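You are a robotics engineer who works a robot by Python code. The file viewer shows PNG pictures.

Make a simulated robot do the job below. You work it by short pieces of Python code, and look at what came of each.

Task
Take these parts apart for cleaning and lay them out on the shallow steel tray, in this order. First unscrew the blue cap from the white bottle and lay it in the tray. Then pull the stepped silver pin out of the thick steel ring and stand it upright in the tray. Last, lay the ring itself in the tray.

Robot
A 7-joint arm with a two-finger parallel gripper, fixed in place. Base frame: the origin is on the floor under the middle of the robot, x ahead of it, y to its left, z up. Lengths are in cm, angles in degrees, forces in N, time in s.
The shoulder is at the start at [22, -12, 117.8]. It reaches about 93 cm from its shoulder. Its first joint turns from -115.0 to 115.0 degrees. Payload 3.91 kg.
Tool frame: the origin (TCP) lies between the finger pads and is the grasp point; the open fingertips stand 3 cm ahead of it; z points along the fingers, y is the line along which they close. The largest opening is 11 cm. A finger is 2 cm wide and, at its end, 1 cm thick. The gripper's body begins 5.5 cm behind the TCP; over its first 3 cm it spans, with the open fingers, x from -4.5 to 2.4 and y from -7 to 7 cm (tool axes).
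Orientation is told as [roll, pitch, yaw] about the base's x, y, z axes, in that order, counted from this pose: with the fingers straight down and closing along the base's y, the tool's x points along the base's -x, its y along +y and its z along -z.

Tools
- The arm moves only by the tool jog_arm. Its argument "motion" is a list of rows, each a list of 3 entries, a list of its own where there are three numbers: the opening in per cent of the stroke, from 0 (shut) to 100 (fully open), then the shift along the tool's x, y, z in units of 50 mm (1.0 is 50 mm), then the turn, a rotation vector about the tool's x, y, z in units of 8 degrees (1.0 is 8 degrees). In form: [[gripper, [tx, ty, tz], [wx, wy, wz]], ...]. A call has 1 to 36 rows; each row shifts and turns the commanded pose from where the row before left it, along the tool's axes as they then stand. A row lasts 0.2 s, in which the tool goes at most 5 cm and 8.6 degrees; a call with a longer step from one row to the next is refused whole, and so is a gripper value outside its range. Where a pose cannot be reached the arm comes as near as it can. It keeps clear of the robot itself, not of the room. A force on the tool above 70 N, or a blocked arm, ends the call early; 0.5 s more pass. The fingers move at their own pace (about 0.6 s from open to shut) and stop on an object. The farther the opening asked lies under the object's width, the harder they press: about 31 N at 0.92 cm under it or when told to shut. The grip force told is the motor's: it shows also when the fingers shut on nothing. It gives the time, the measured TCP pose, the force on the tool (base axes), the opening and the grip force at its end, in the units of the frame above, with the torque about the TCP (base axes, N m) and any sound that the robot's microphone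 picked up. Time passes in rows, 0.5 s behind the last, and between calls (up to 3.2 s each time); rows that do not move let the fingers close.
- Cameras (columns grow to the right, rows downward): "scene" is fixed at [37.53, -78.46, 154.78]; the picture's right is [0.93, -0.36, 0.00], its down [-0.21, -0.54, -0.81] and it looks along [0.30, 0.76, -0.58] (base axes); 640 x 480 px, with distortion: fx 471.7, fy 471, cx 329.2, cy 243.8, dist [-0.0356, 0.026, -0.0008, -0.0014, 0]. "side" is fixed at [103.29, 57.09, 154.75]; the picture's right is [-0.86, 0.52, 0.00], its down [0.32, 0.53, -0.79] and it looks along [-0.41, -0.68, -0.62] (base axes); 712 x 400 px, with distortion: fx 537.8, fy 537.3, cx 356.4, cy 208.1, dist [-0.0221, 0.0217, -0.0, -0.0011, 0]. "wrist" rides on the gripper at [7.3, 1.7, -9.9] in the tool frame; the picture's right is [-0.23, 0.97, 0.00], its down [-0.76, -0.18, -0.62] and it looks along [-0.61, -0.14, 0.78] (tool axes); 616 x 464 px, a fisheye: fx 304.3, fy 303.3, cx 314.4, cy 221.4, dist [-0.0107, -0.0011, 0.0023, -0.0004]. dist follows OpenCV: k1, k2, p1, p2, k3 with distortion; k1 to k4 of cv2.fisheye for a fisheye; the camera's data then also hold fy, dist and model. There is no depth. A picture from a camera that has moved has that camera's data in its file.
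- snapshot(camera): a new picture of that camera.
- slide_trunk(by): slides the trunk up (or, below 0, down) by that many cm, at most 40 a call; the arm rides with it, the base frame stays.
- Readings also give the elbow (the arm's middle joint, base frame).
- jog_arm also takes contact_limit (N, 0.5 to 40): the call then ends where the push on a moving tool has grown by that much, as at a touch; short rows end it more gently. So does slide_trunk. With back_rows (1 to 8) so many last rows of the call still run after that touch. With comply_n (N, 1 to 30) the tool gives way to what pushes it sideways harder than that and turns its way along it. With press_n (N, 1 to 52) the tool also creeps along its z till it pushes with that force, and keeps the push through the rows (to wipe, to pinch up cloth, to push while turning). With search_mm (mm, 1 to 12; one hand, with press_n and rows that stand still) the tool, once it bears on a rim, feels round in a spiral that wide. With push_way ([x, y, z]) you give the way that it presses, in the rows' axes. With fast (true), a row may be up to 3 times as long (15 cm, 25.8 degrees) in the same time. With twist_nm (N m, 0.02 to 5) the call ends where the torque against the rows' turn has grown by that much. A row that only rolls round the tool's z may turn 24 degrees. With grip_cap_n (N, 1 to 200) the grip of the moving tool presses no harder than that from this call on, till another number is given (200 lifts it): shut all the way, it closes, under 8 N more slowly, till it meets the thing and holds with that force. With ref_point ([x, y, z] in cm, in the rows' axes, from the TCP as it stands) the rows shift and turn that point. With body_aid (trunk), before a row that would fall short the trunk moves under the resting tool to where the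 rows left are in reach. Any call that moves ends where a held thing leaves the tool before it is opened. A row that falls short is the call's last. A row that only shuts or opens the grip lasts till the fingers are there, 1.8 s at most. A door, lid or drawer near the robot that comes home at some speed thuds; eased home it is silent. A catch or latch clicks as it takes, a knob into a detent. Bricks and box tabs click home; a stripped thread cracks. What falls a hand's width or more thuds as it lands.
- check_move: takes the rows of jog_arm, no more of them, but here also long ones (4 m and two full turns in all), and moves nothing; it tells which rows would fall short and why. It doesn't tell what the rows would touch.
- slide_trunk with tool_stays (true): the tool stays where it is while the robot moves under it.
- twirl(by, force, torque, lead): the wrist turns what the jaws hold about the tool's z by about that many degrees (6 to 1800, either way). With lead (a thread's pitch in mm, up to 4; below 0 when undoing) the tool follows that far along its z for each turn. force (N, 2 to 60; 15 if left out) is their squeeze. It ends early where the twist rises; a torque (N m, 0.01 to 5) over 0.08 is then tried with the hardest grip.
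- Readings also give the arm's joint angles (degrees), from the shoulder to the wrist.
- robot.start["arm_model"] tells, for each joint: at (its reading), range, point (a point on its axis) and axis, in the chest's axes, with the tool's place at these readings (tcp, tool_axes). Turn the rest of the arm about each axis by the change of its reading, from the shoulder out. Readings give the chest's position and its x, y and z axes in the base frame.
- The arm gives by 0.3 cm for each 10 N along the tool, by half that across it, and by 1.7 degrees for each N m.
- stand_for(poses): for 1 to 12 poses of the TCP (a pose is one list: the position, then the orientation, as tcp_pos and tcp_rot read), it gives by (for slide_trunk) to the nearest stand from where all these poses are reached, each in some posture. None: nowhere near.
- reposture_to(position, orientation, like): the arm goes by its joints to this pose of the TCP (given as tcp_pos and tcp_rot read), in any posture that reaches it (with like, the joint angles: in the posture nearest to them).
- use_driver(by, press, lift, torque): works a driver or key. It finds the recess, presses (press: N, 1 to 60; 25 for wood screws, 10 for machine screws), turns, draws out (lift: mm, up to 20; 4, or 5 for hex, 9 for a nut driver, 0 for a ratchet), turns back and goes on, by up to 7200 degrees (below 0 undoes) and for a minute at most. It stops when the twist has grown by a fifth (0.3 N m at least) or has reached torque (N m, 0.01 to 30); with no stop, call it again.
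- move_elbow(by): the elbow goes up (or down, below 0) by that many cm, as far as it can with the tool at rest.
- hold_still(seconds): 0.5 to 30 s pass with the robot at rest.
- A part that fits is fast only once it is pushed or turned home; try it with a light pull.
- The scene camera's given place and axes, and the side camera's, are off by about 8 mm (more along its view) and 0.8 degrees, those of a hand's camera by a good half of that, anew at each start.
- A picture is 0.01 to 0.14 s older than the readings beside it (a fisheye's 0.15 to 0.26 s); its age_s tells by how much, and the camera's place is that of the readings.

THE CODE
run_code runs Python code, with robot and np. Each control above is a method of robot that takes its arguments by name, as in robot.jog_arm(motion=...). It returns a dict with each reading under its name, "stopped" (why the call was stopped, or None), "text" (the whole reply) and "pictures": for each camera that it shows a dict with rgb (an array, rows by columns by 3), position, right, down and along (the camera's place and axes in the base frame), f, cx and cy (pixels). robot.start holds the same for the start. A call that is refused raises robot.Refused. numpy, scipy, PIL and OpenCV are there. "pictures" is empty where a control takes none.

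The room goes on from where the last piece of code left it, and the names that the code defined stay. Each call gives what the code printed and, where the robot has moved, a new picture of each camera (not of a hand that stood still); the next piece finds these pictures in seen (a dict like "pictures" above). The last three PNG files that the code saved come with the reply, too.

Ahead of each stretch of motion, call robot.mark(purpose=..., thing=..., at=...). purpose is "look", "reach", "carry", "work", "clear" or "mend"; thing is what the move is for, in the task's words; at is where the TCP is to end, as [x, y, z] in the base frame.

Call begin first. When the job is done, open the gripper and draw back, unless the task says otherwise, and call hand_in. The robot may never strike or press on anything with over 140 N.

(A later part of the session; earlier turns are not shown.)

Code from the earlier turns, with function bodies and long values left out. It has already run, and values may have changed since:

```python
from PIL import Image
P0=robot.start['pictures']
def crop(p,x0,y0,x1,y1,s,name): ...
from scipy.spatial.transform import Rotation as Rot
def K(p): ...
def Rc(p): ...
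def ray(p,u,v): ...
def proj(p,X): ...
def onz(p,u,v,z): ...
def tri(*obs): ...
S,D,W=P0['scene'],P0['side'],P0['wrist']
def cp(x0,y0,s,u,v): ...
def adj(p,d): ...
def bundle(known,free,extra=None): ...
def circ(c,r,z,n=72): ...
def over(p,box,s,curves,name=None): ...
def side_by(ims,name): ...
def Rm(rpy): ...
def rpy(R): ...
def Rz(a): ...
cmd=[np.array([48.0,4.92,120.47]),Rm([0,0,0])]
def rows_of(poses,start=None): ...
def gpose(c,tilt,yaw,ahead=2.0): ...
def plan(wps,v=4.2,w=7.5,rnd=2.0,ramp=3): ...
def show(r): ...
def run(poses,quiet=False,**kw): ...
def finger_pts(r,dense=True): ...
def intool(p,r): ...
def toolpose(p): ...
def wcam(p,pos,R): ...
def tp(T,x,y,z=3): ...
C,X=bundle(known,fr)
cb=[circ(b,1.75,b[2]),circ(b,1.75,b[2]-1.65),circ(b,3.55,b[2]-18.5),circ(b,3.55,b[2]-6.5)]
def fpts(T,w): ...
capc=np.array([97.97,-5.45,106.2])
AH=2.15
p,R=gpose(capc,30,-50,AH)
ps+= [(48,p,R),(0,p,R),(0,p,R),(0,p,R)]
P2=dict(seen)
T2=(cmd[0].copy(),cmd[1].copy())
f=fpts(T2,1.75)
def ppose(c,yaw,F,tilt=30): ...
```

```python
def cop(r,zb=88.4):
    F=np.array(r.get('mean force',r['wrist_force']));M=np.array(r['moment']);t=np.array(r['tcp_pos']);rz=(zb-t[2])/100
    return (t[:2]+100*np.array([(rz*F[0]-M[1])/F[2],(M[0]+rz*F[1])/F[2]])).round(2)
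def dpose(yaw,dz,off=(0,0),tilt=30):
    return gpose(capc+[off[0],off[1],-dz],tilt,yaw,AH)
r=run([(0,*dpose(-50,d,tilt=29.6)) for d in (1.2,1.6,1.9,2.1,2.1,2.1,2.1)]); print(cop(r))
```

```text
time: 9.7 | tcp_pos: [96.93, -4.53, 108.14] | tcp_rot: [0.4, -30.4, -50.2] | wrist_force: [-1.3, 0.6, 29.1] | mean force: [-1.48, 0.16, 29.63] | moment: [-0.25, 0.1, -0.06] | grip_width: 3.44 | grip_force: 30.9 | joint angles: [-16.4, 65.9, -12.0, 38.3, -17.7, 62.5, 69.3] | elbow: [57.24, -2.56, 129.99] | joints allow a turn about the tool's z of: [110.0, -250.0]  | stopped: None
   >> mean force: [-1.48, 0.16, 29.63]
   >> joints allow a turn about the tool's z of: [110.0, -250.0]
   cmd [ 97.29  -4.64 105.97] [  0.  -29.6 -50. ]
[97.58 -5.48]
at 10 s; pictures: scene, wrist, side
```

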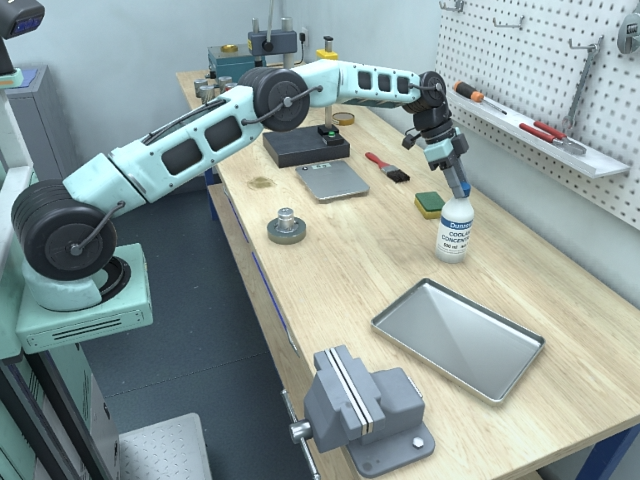

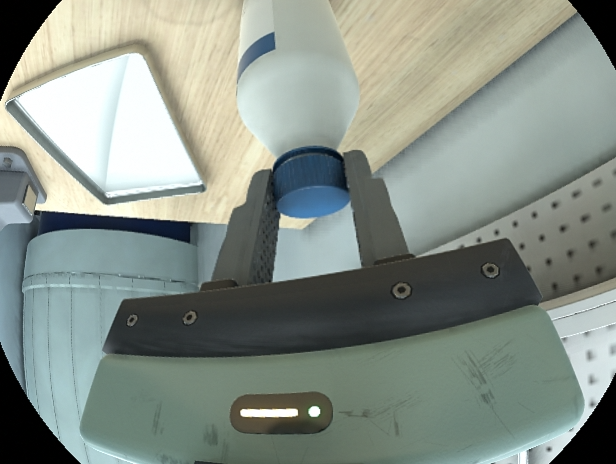

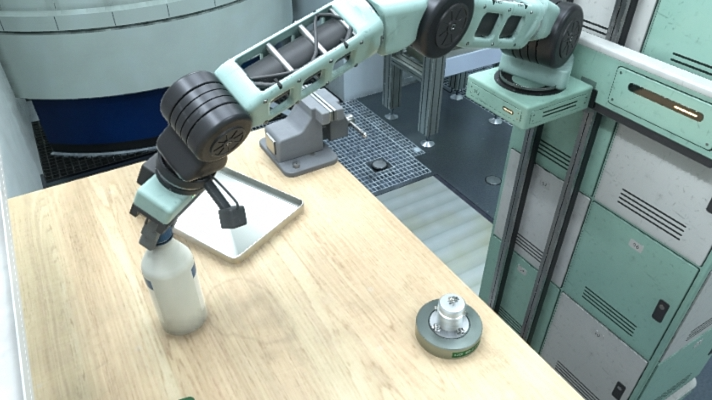

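```python
P3=dict(seen)
r=run([(0,*dpose(y,2.1,tilt=29.6)) for y in (-48,-44,-40,-36,-32,-30)]); print(cop(r))
P4={k:robot.snapshot(camera=k)['pictures'][k] for k in('scene','side','wrist')}
side_by([over(P0['scene'],(425,170,485,270),7,[]),over(P3['scene'],(425,170,485,270),7,[]),over(P4['scene'],(425,170,485,270),7,[])],'a.png')
side_by([over(P3['wrist'],(215,0,415,230),3,[]),over(P4['wrist'],(215,0,415,230),3,[])],'b.png')
```

```text
time: 11.2 | tcp_pos: [97.0, -4.63, 108.0] | tcp_rot: [0.5, -30.7, -30.9] | wrist_force: [-1.3, 0.8, 29.1] | moment: [-0.15, 0.0, -0.27] | grip_width: 3.44 | grip_force: 30.8 | joint angles: [-13.8, 57.9, -7.0, 54.6, -19.6, 45.6, 53.2] | elbow: [55.44, -4.3, 134.94] | joints allow a turn about the tool's z of: [150.0, -240.0]  | stopped: None
   >> joints allow a turn about the tool's z of: [150.0, -240.0]
   cmd [ 97.05  -4.92 105.97] [ -0.  -29.6 -30. ]
[97.88 -5.68]
at 11 s; pictures: scene, wrist, side, a.png, b.png
```

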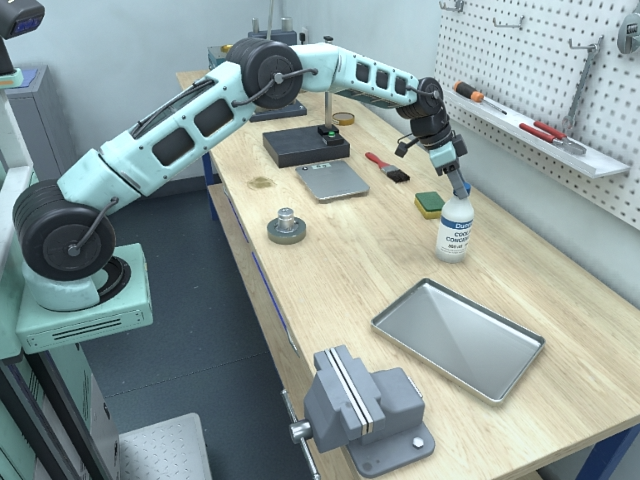

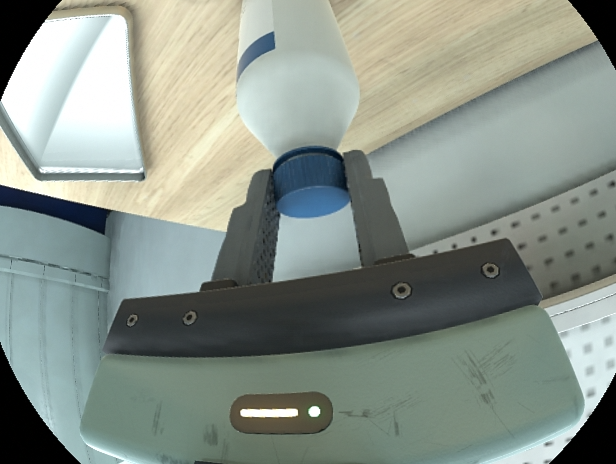

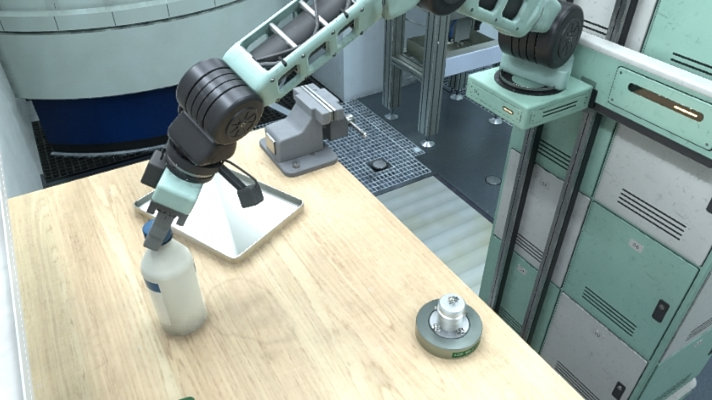

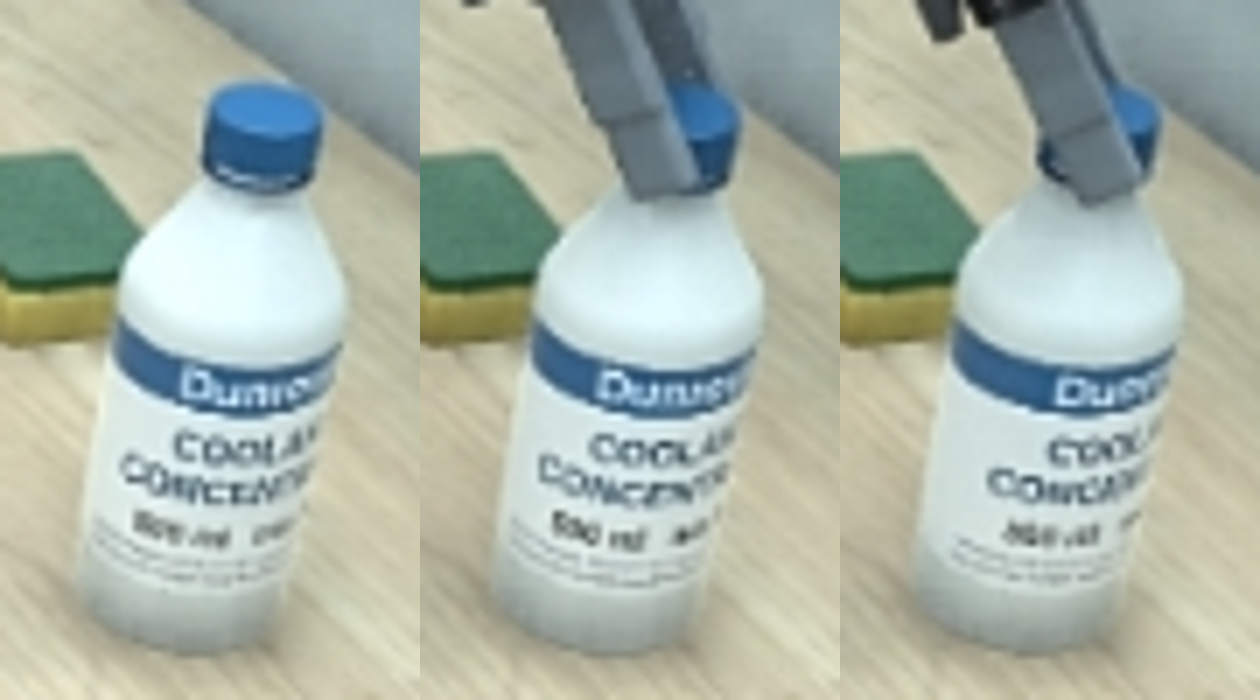

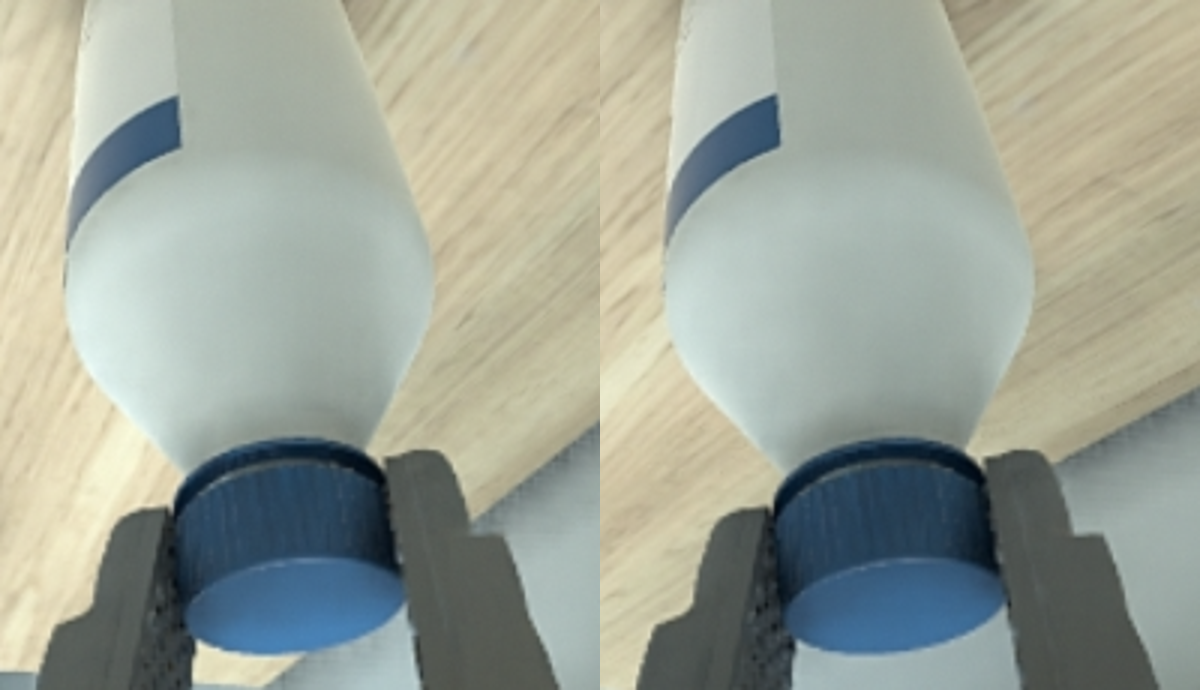

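```python
r=run([(0,*dpose(-30,d,tilt=t)) for d,t in ((2.5,29.5),(2.9,29.3),(3.3,29.1),(3.6,29),(3.6,29),(3.6,29),(3.6,29))]); print(cop(r))
def snap(): return {k:robot.snapshot(camera=k)['pictures'][k] for k in('scene','side','wrist')}
P5=snap()
side_by([over(P4['wrist'],(215,0,415,230),3,[]),over(P5['wrist'],(215,0,415,230),3,[])],'b.png')
```

```text
time: 12.7 | tcp_pos: [97.06, -4.54, 107.78] | tcp_rot: [0.6, -31.6, -30.5] | wrist_force: [-3.1, 0.2, 46.7] | mean force: [-2.56, 0.4, 46.3] | moment: [-0.42, -0.42, -0.1] | grip_width: 3.44 | grip_force: 30.8 | joint angles: [-14.0, 58.0, -7.3, 55.4, -20.0, 44.1, 53.4] | elbow: [55.38, -4.01, 134.99] | joints allow a turn about the tool's z of: [150.0, -240.0]  | stopped: None
   >> mean force: [-2.56, 0.4, 46.3]
   >> joints allow a turn about the tool's z of: [150.0, -240.0]
   cmd [ 97.07  -4.93 104.48] [  0. -29. -30.]
[99.04 -5.61]
at 13 s; pictures: scene, wrist, side, b.png
```

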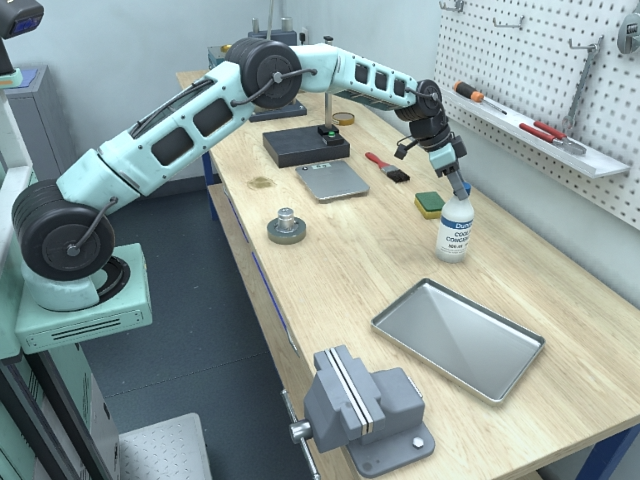

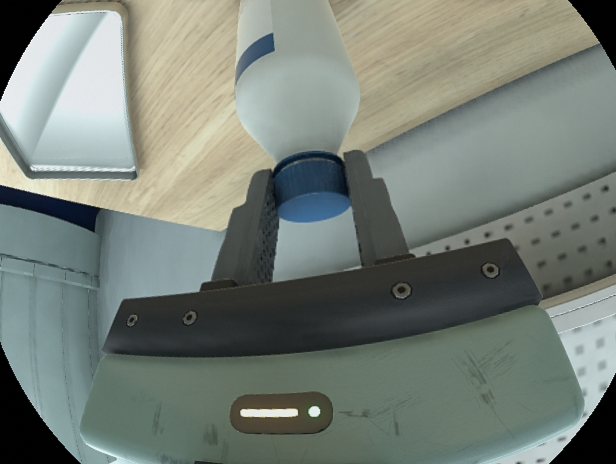

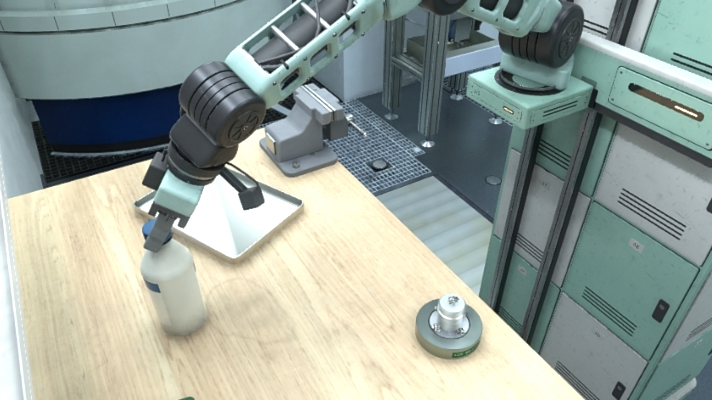

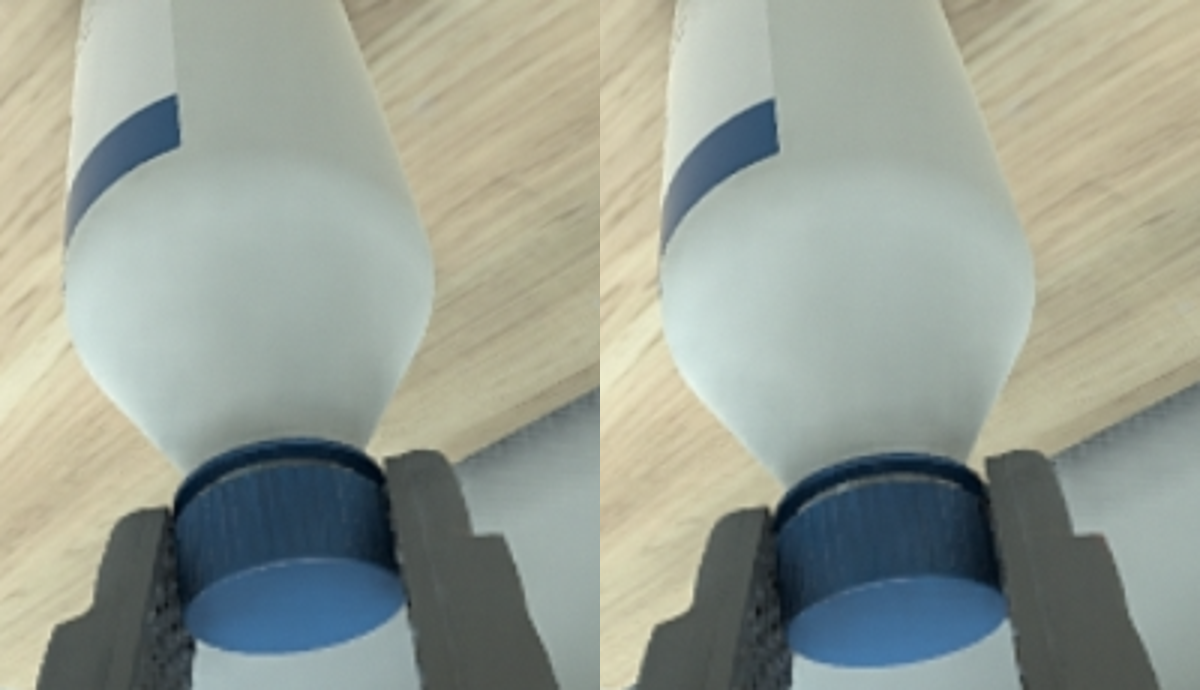

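```python
r=run([(0,*dpose(y,3.5,tilt=28.6)) for y in (-26,-21,-18)]); print(cop(r))
P6=snap()
side_by([over(P5['wrist'],(215,0,415,230),3,[]),over(P6['wrist'],(215,0,415,230),3,[])],'b.png')
```

```text
time: 13.9 | tcp_pos: [96.94, -4.86, 107.52] | tcp_rot: [0.6, -31.0, -18.8] | wrist_force: [-0.3, -0.5, 41.0] | moment: [-0.2, -0.31, -0.36] | grip_width: 3.46 | grip_force: 30.7 | joint angles: [-9.7, 55.6, -1.5, 60.1, -20.1, 38.0, 40.8] | elbow: [55.2, -6.4, 136.19] | joints allow a turn about the tool's z of: [170.0, -230.0]  | stopped: None
   >> joints allow a turn about the tool's z of: [170.0, -230.0]
   cmd [ 96.99  -5.13 104.59] [  0.  -28.6 -18. ]
[97.84 -5.11]
at 14 s; pictures: scene, wrist, side, b.png
```

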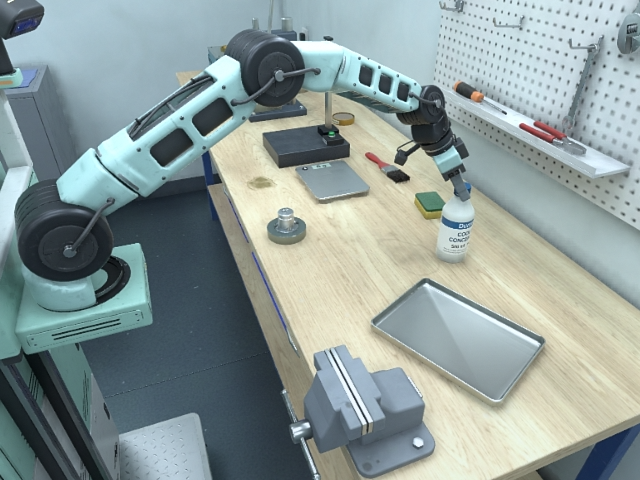

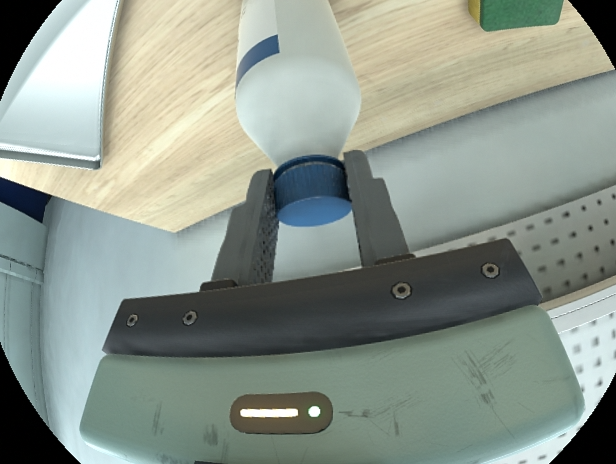

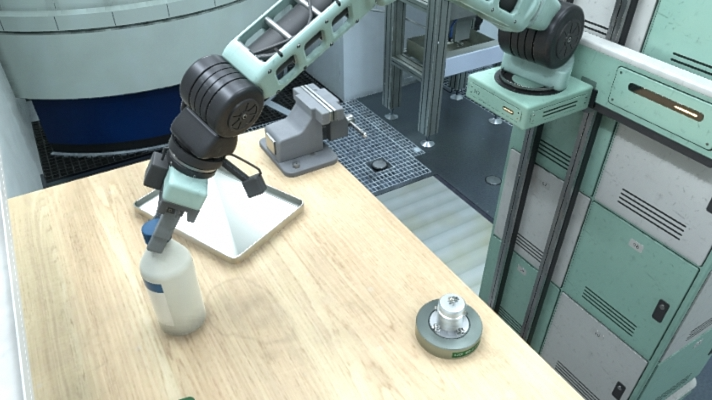

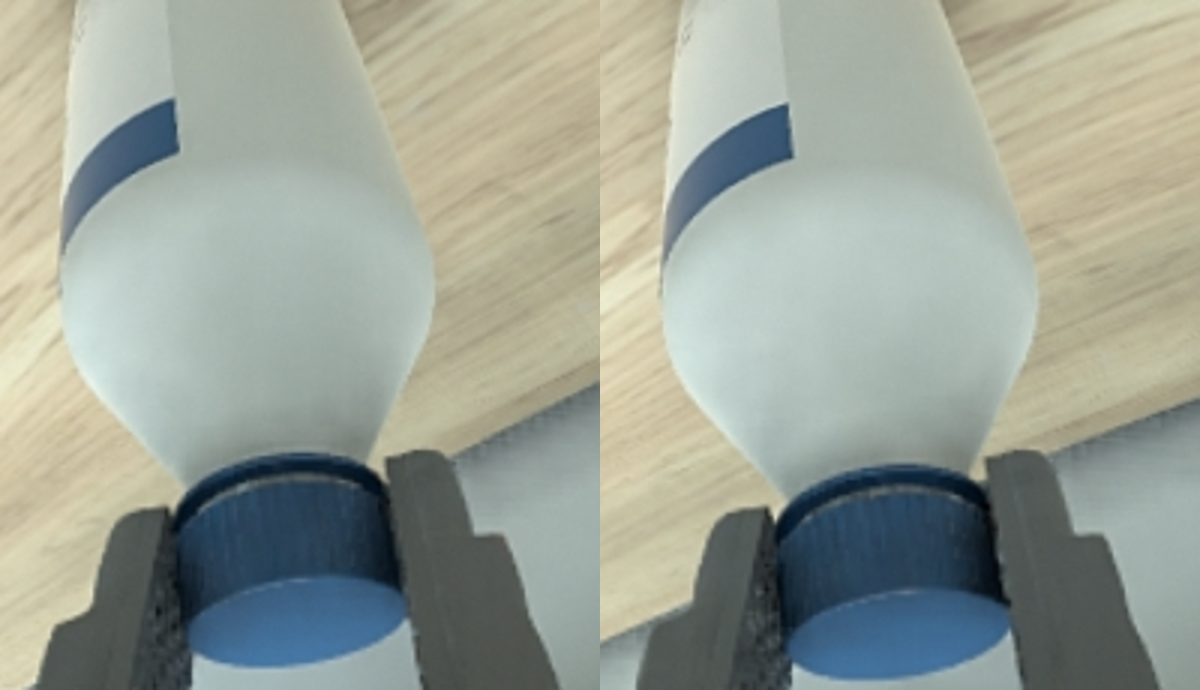

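```python
def enh(p,box,s):
    im=over(p,box,s,[]); a=np.array(im).astype(float); return Image.fromarray(np.clip(a*2.2,0,255).astype(np.uint8))
ims=[enh(q['wrist'],(265,135,360,235),7) for q in (P3,P4,P5,P6)]
o=Image.new('RGB',(ims[0].width*2,ims[0].height*2))
for i,im in enumerate(ims): o.paste(im,((i%2)*im.width,(i//2)*im.height))
o.save('a.png')
side_by([over(P0['scene'],(405,180,460,230),12,[]),over(P6['wrist'],(455,0,580,50),6,[])],'b.png')
crop(P0['scene'],170,0,420,215,5,'c.png')
```

```text
at 14 s; pictures: a.png, b.png, c.png
```

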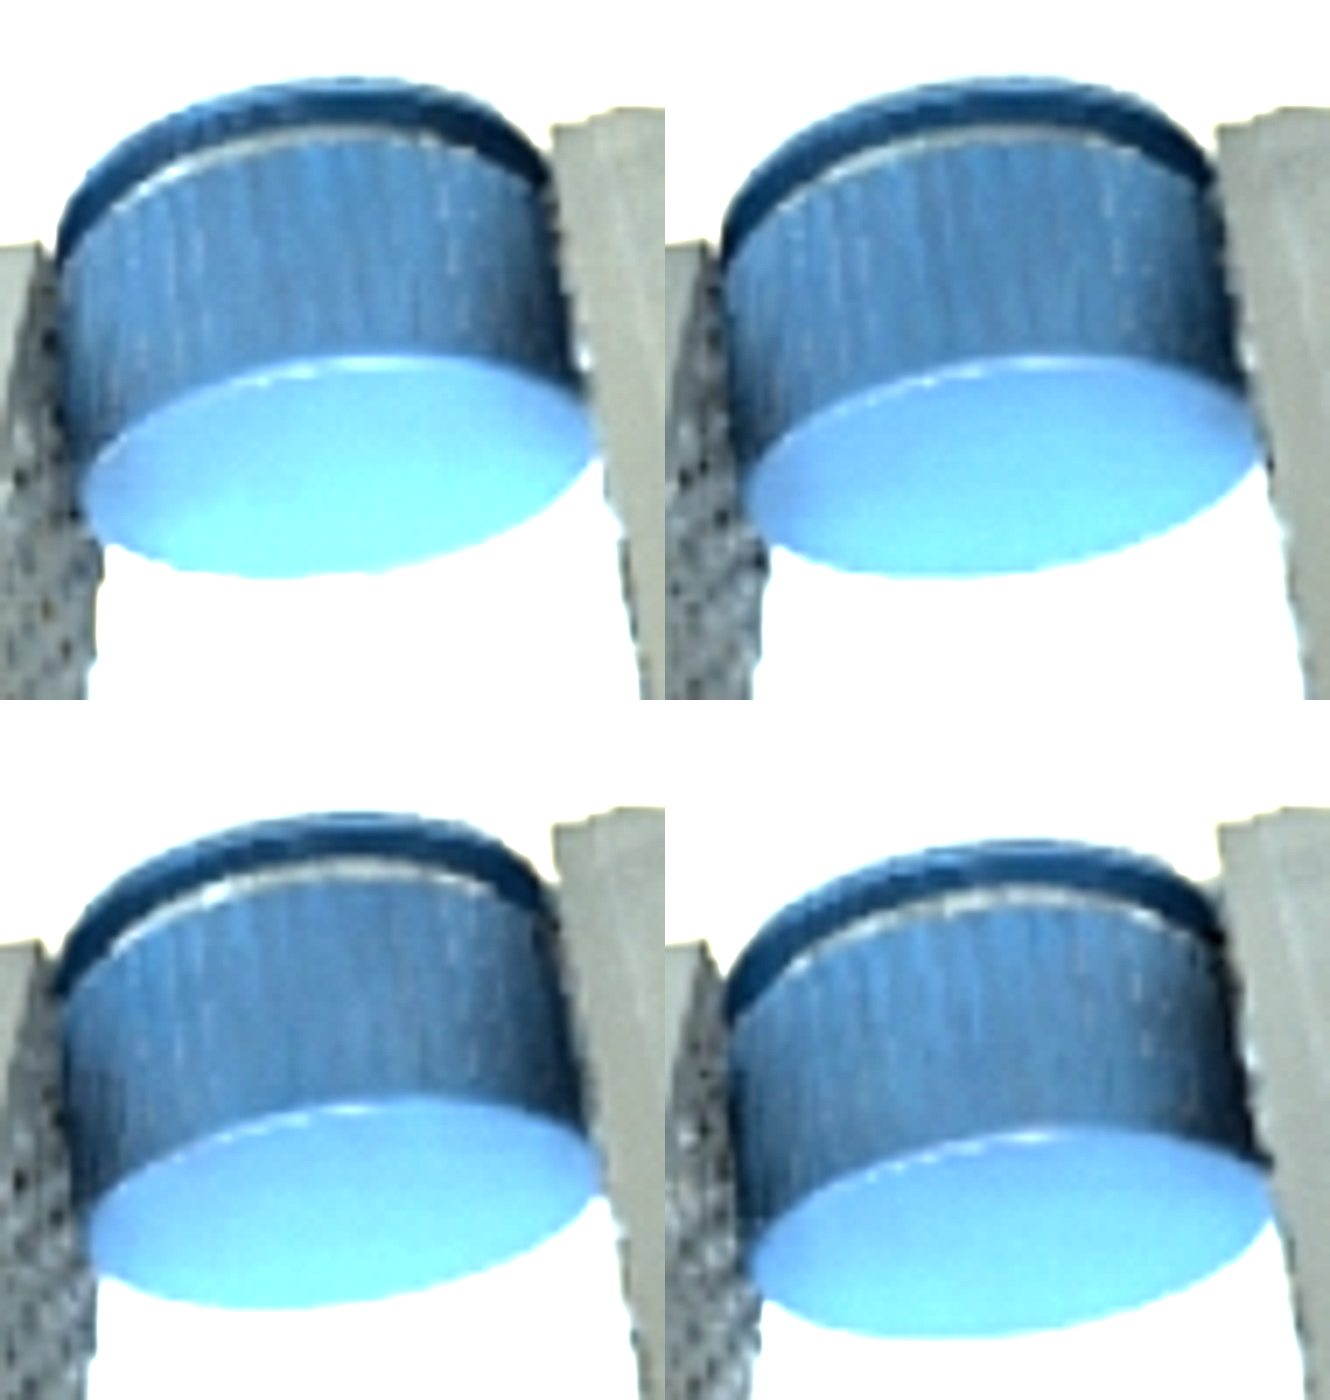

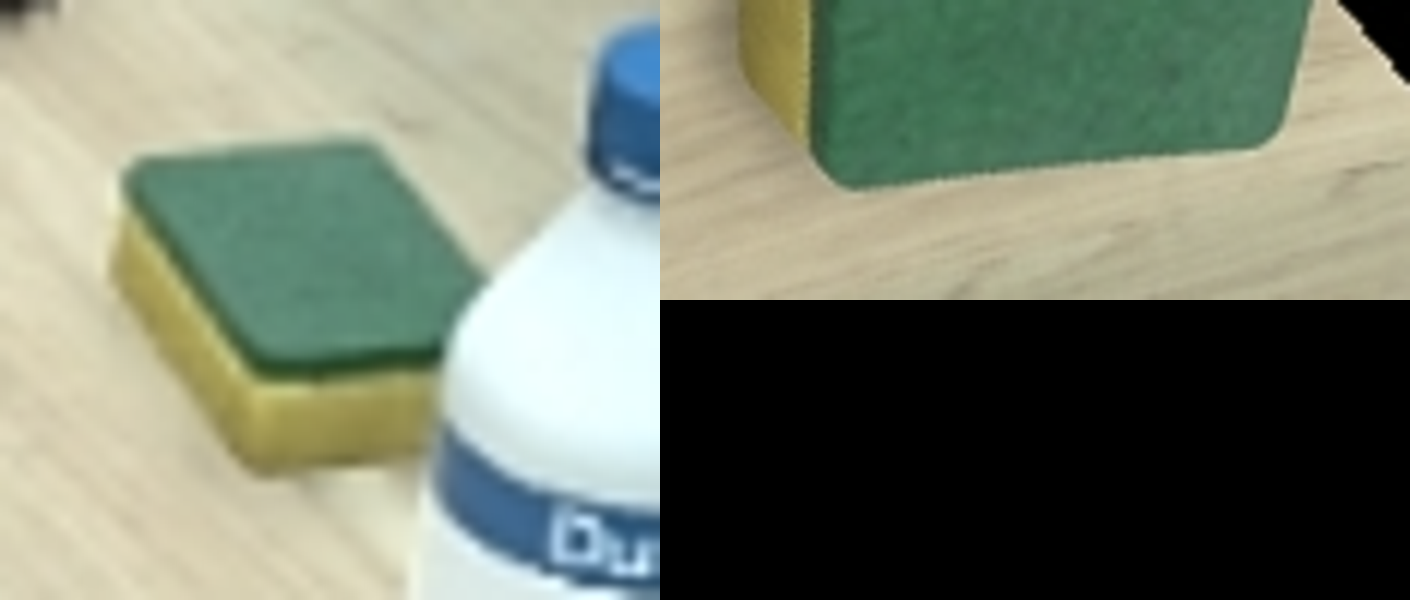

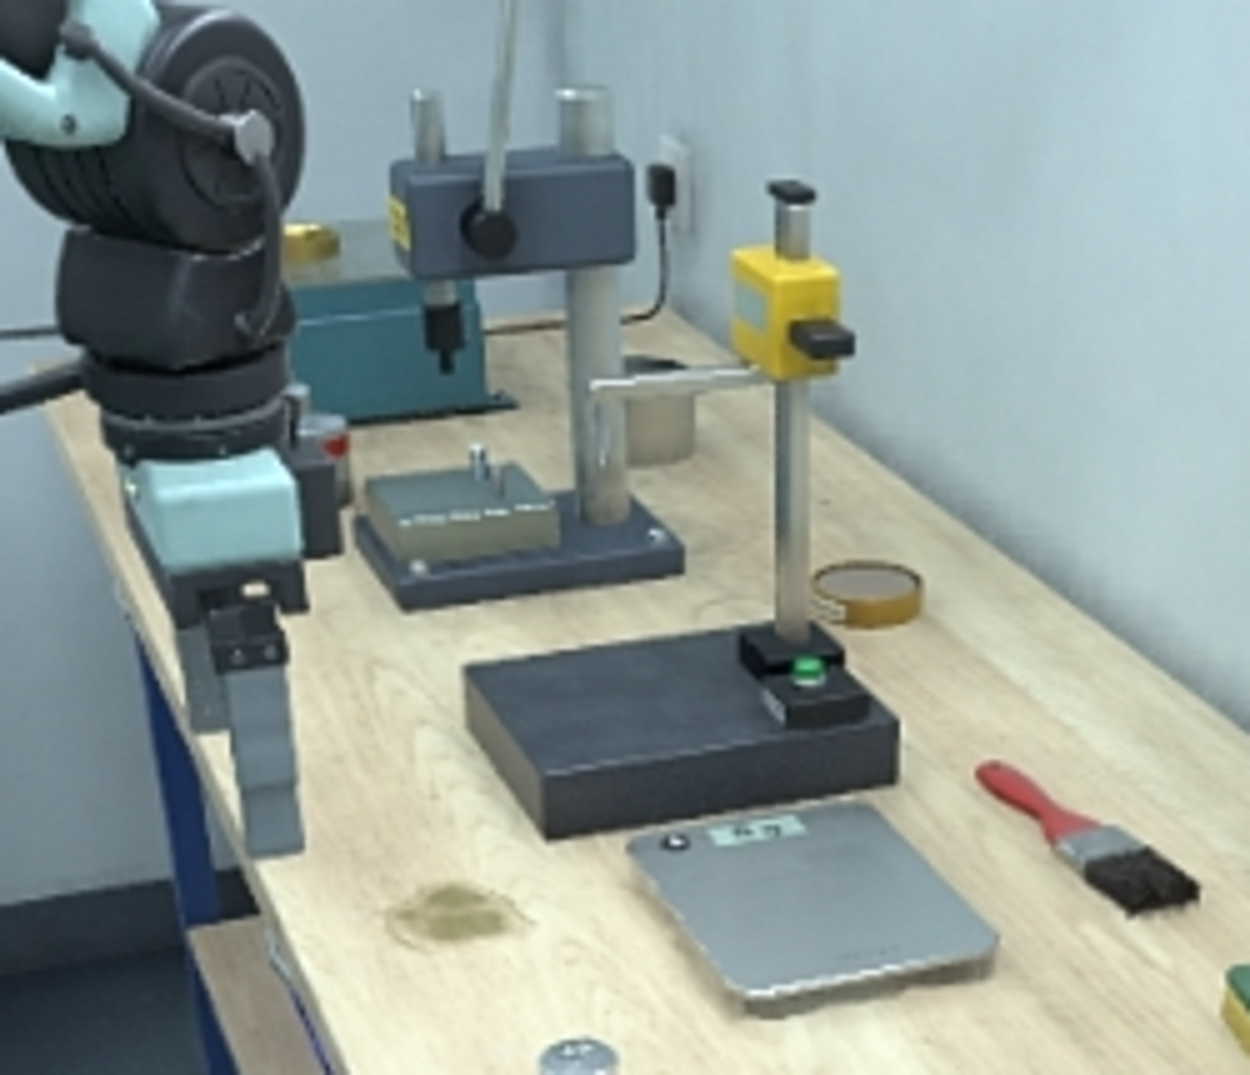

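```python
Sa,Da=adj(S,C['S']),adj(D,C['D'])
W6=adj(P6['wrist'],C['W'])
print(tri((Sa,*cp(405,180,12,380,135)),(W6,*cp(455,0,6,1283-660,145))))
for z in (90.8,91.2):
  print(z,[onz(Sa,*cp(405,180,12,*q),z).round(1) for q in ((118,162),(380,135),(255,368))],[onz(W6,*cp(455,0,6,*q),z).round(1) for q in ((165,192),(623,145))])
print(onz(Sa,*cp(405,180,12,250,478),88.2),onz(Sa,*cp(405,180,12,108,270),88.2))
print(P6['wrist']['position'],toolpose(P6['wrist'])[0],rpy(toolpose(P6['wrist'])[1]))
crop(P0['scene'],430,60,640,200,6,'a.png')
crop(P6['scene'],170,30,330,130,7,'b.png')
```

```text
(array([109.54,  19.74,  90.25]), [0.1, 0.1])
90.8 [array([102.6,  20.1,  90.8]), array([109.1,  19. ,  90.8]), array([100.7,  10.8,  90.8])] [array([107.2,   9.8,  90.8]), array([108.8,  19.2,  90.8])]
91.2 [array([102.2,  19.5,  91.2]), array([108.6,  18.4,  91.2]), array([100.3,  10.2,  91.2])] [array([106.8,   9.6,  91.2]), array([108.4,  18.9,  91.2])]
[100.67531637  10.32852483  88.2       ] [102.33821328  19.57989806  88.2       ]
[ 86.68   0.22 112.1 ] [ 96.93442002  -4.95718996 107.38475088] [  0.6312385  -31.13336532 -18.82773285]
at 14 s; pictures: a.png, b.png
```

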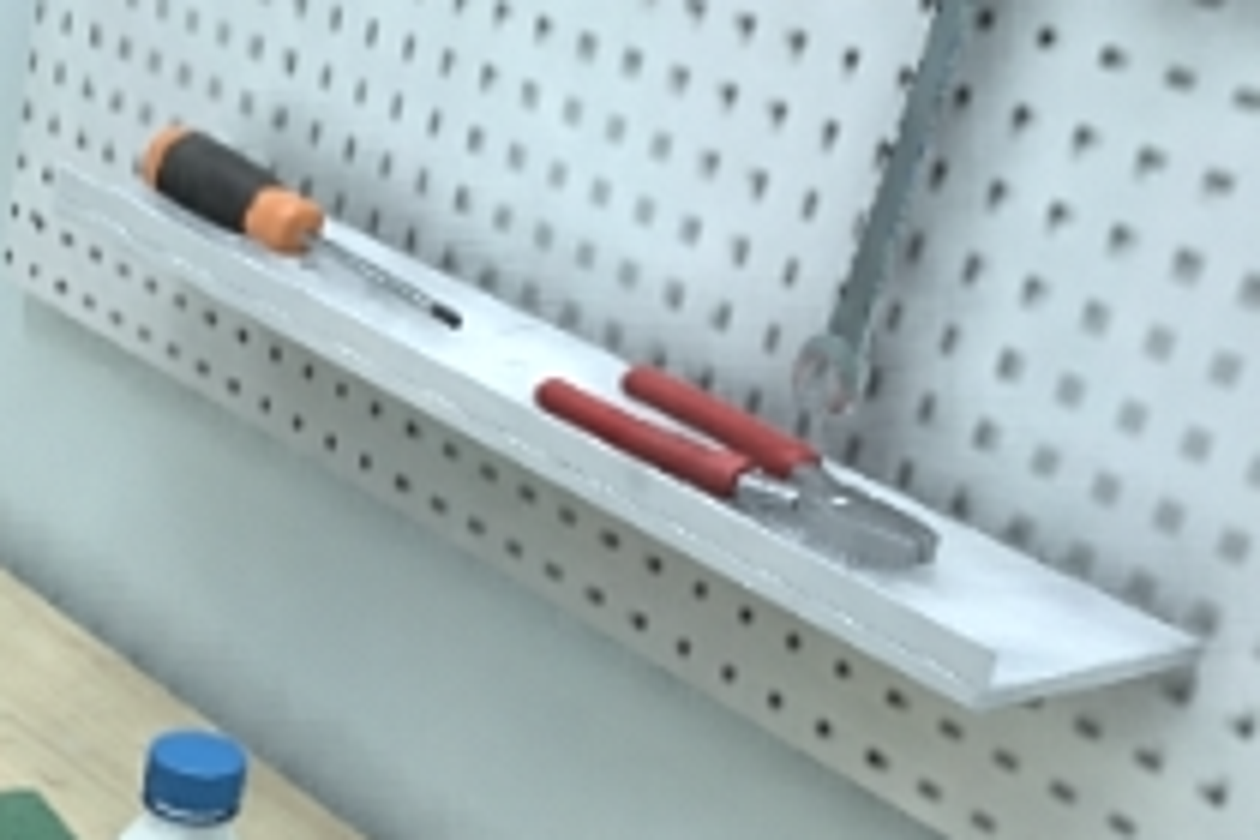

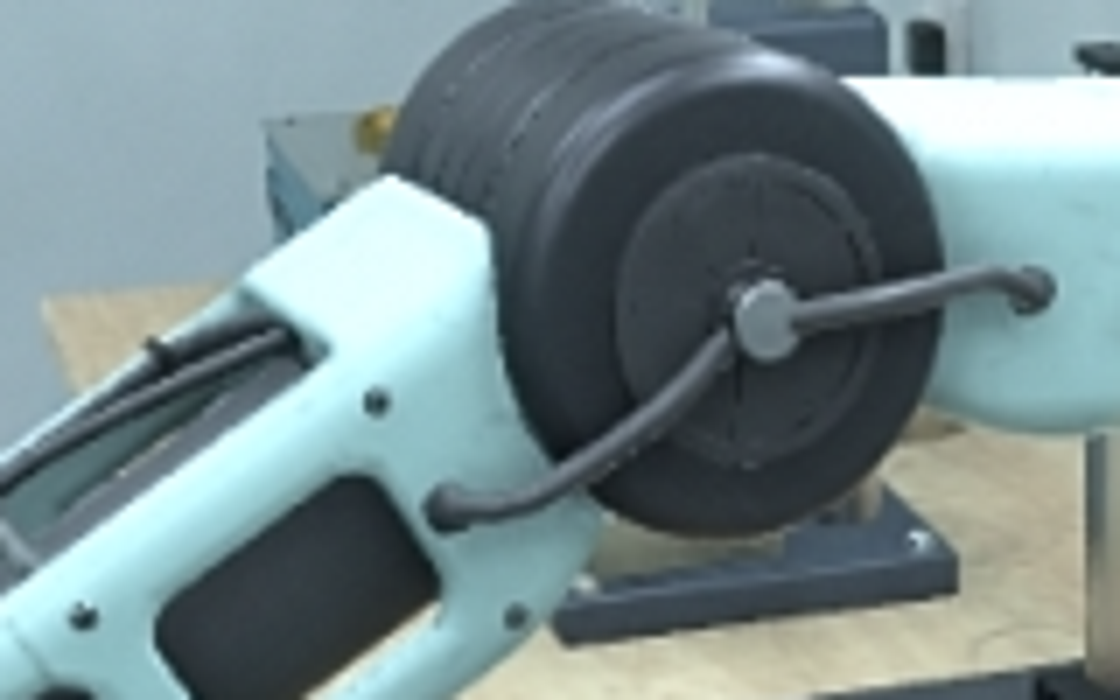

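```python
def bcirc(b,top=107.03): return [circ(b,1.75,top),circ(b,1.75,top-1.65),circ(b,3.55,top-18.5),circ(b,3.55,top-6.5)]
side_by([over(adj(P6['scene'],C['S']),(425,150,485,270),8,cb),over(adj(P6['side'],C['D']),(125,190,215,345),6,cb)],'a.png')
spc=np.array([104.75,14.75,106.5+2.7])
for tilt in (58,62,66):
    ps=[(0,*gpose(capc+[0,0,.3],tilt,0,AH)),(0,*gpose(capc+[0,0,5],tilt,0,AH))]+[(0,*gpose(spc,tilt,y,AH)) for y in (-12,-7,0,18,30,43,48)]
    print(tilt,robot.check_move(motion=rows_of(ps))['text'])
```

```text
58 every row is in reach
62 every row is in reach
66 every row is in reach
at 14 s; pictures: scene, wrist, side, a.png
```

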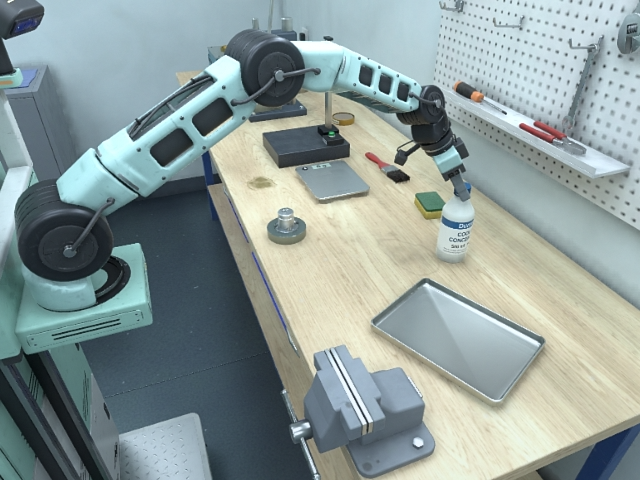

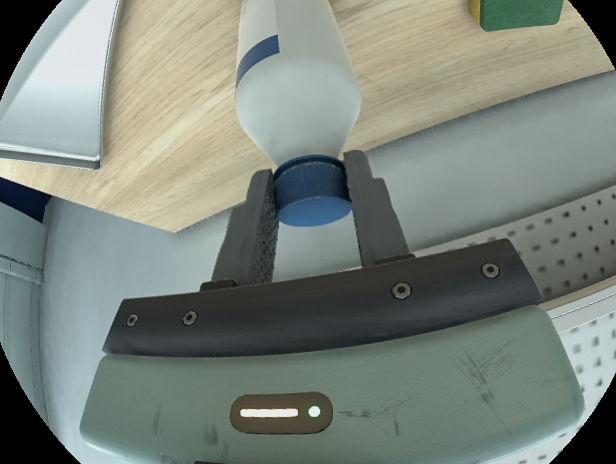

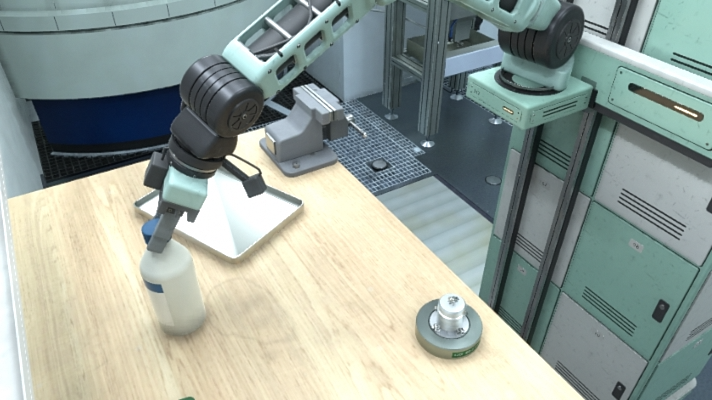

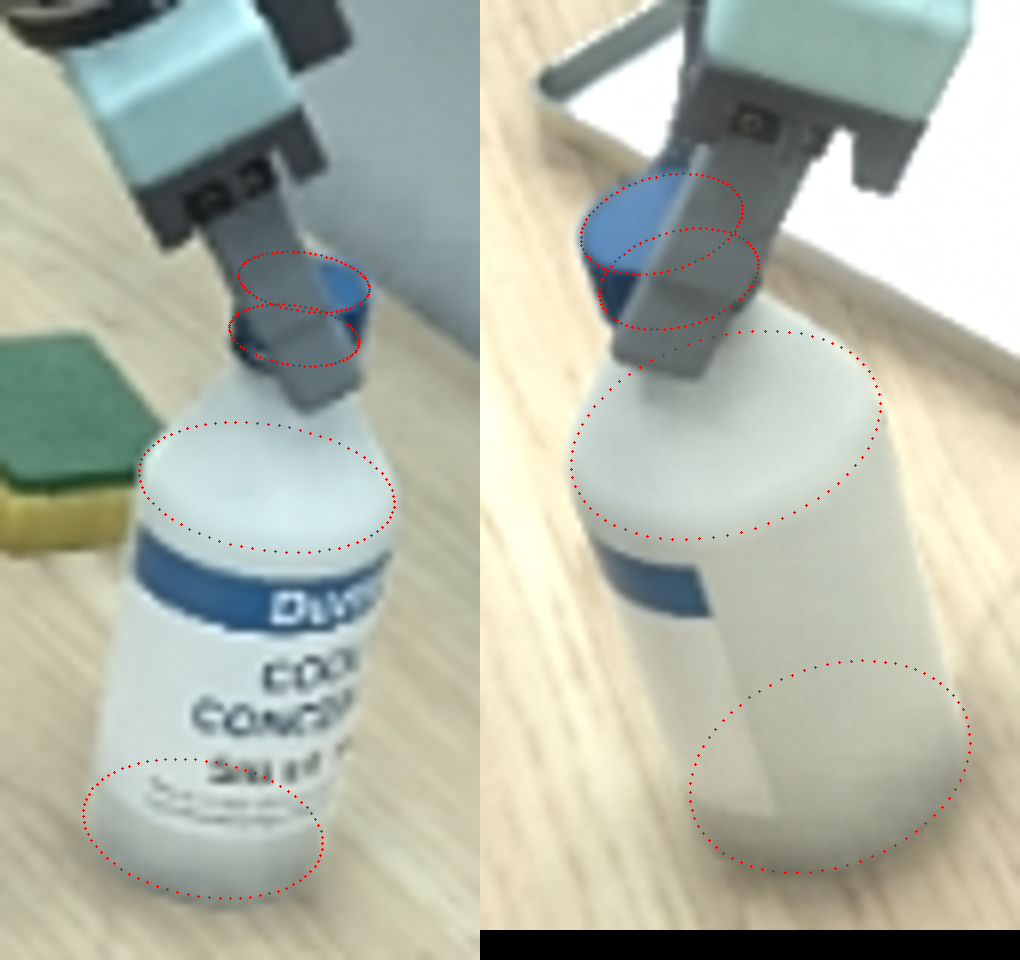

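```python
c2=np.array([97.97,-5.43,106.42]); TL=78; A2=1.6
robot.mark(purpose='mend',thing='blue cap',at=[float(v) for v in gpose(c2,TL,5,A2)[0]])
ps=[(0,*dpose(-18.3,d,tilt=t)) for d,t in ((2.8,29),(1.8,29.8),(1.0,30.5),(0.6,30.8))]
ps+=[(58,ps[-1][1],ps[-1][2])]
for t,y,k in ((32,-15,.5),(35,-9,1),(39,-3,1),(45,2,1),(52,4.8,1),(59,5,1),(66,5,1),(72,5,1),(76,5,1),(78,5,1),(78,5,1)):
    ps.append((58,*gpose(c2-[0,0,.8*(1-k)],t,y,np.interp(t,[30,78],[AH,A2]))))
print(robot.check_move(motion=rows_of(ps))['text'])
r=run(ps)
P7=snap();T7=(cmd[0].copy(),cmd[1].copy());f=fpts(T7,r['grip_width']/2)
side_by([over(adj(P7['scene'],C['S']),(425,150,485,270),8,cb+f),over(adj(P7['side'],C['D']),(125,190,215,345),6,cb+f)],'a.png')
over(adj(wcam(P7['wrist'],*T7),C['W']),(215,30,415,260),5,cb+f,'c.png')
```

```text
every row is in reach
time: 17.8 | tcp_pos: [96.1, -5.42, 106.97] | tcp_rot: [0.3, -78.2, 4.7] | wrist_force: [0.4, 0.9, -0.1] | moment: [-0.02, 0.01, 0.02] | grip_width: 6.37 | grip_force: 0.1 | joint angles: [-23.4, 56.6, -26.8, 94.3, -2.5, -45.9, 24.0] | elbow: [53.44, -0.2, 135.8] | joints allow a turn about the tool's z of: [290.0, -190.0]  | stopped: None
   >> joints allow a turn about the tool's z of: [290.0, -190.0]
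   cmd [ 96.41  -5.57 106.75] [  0. -78.   5.]
at 18 s; pictures: scene, wrist, side, a.png, c.png
```

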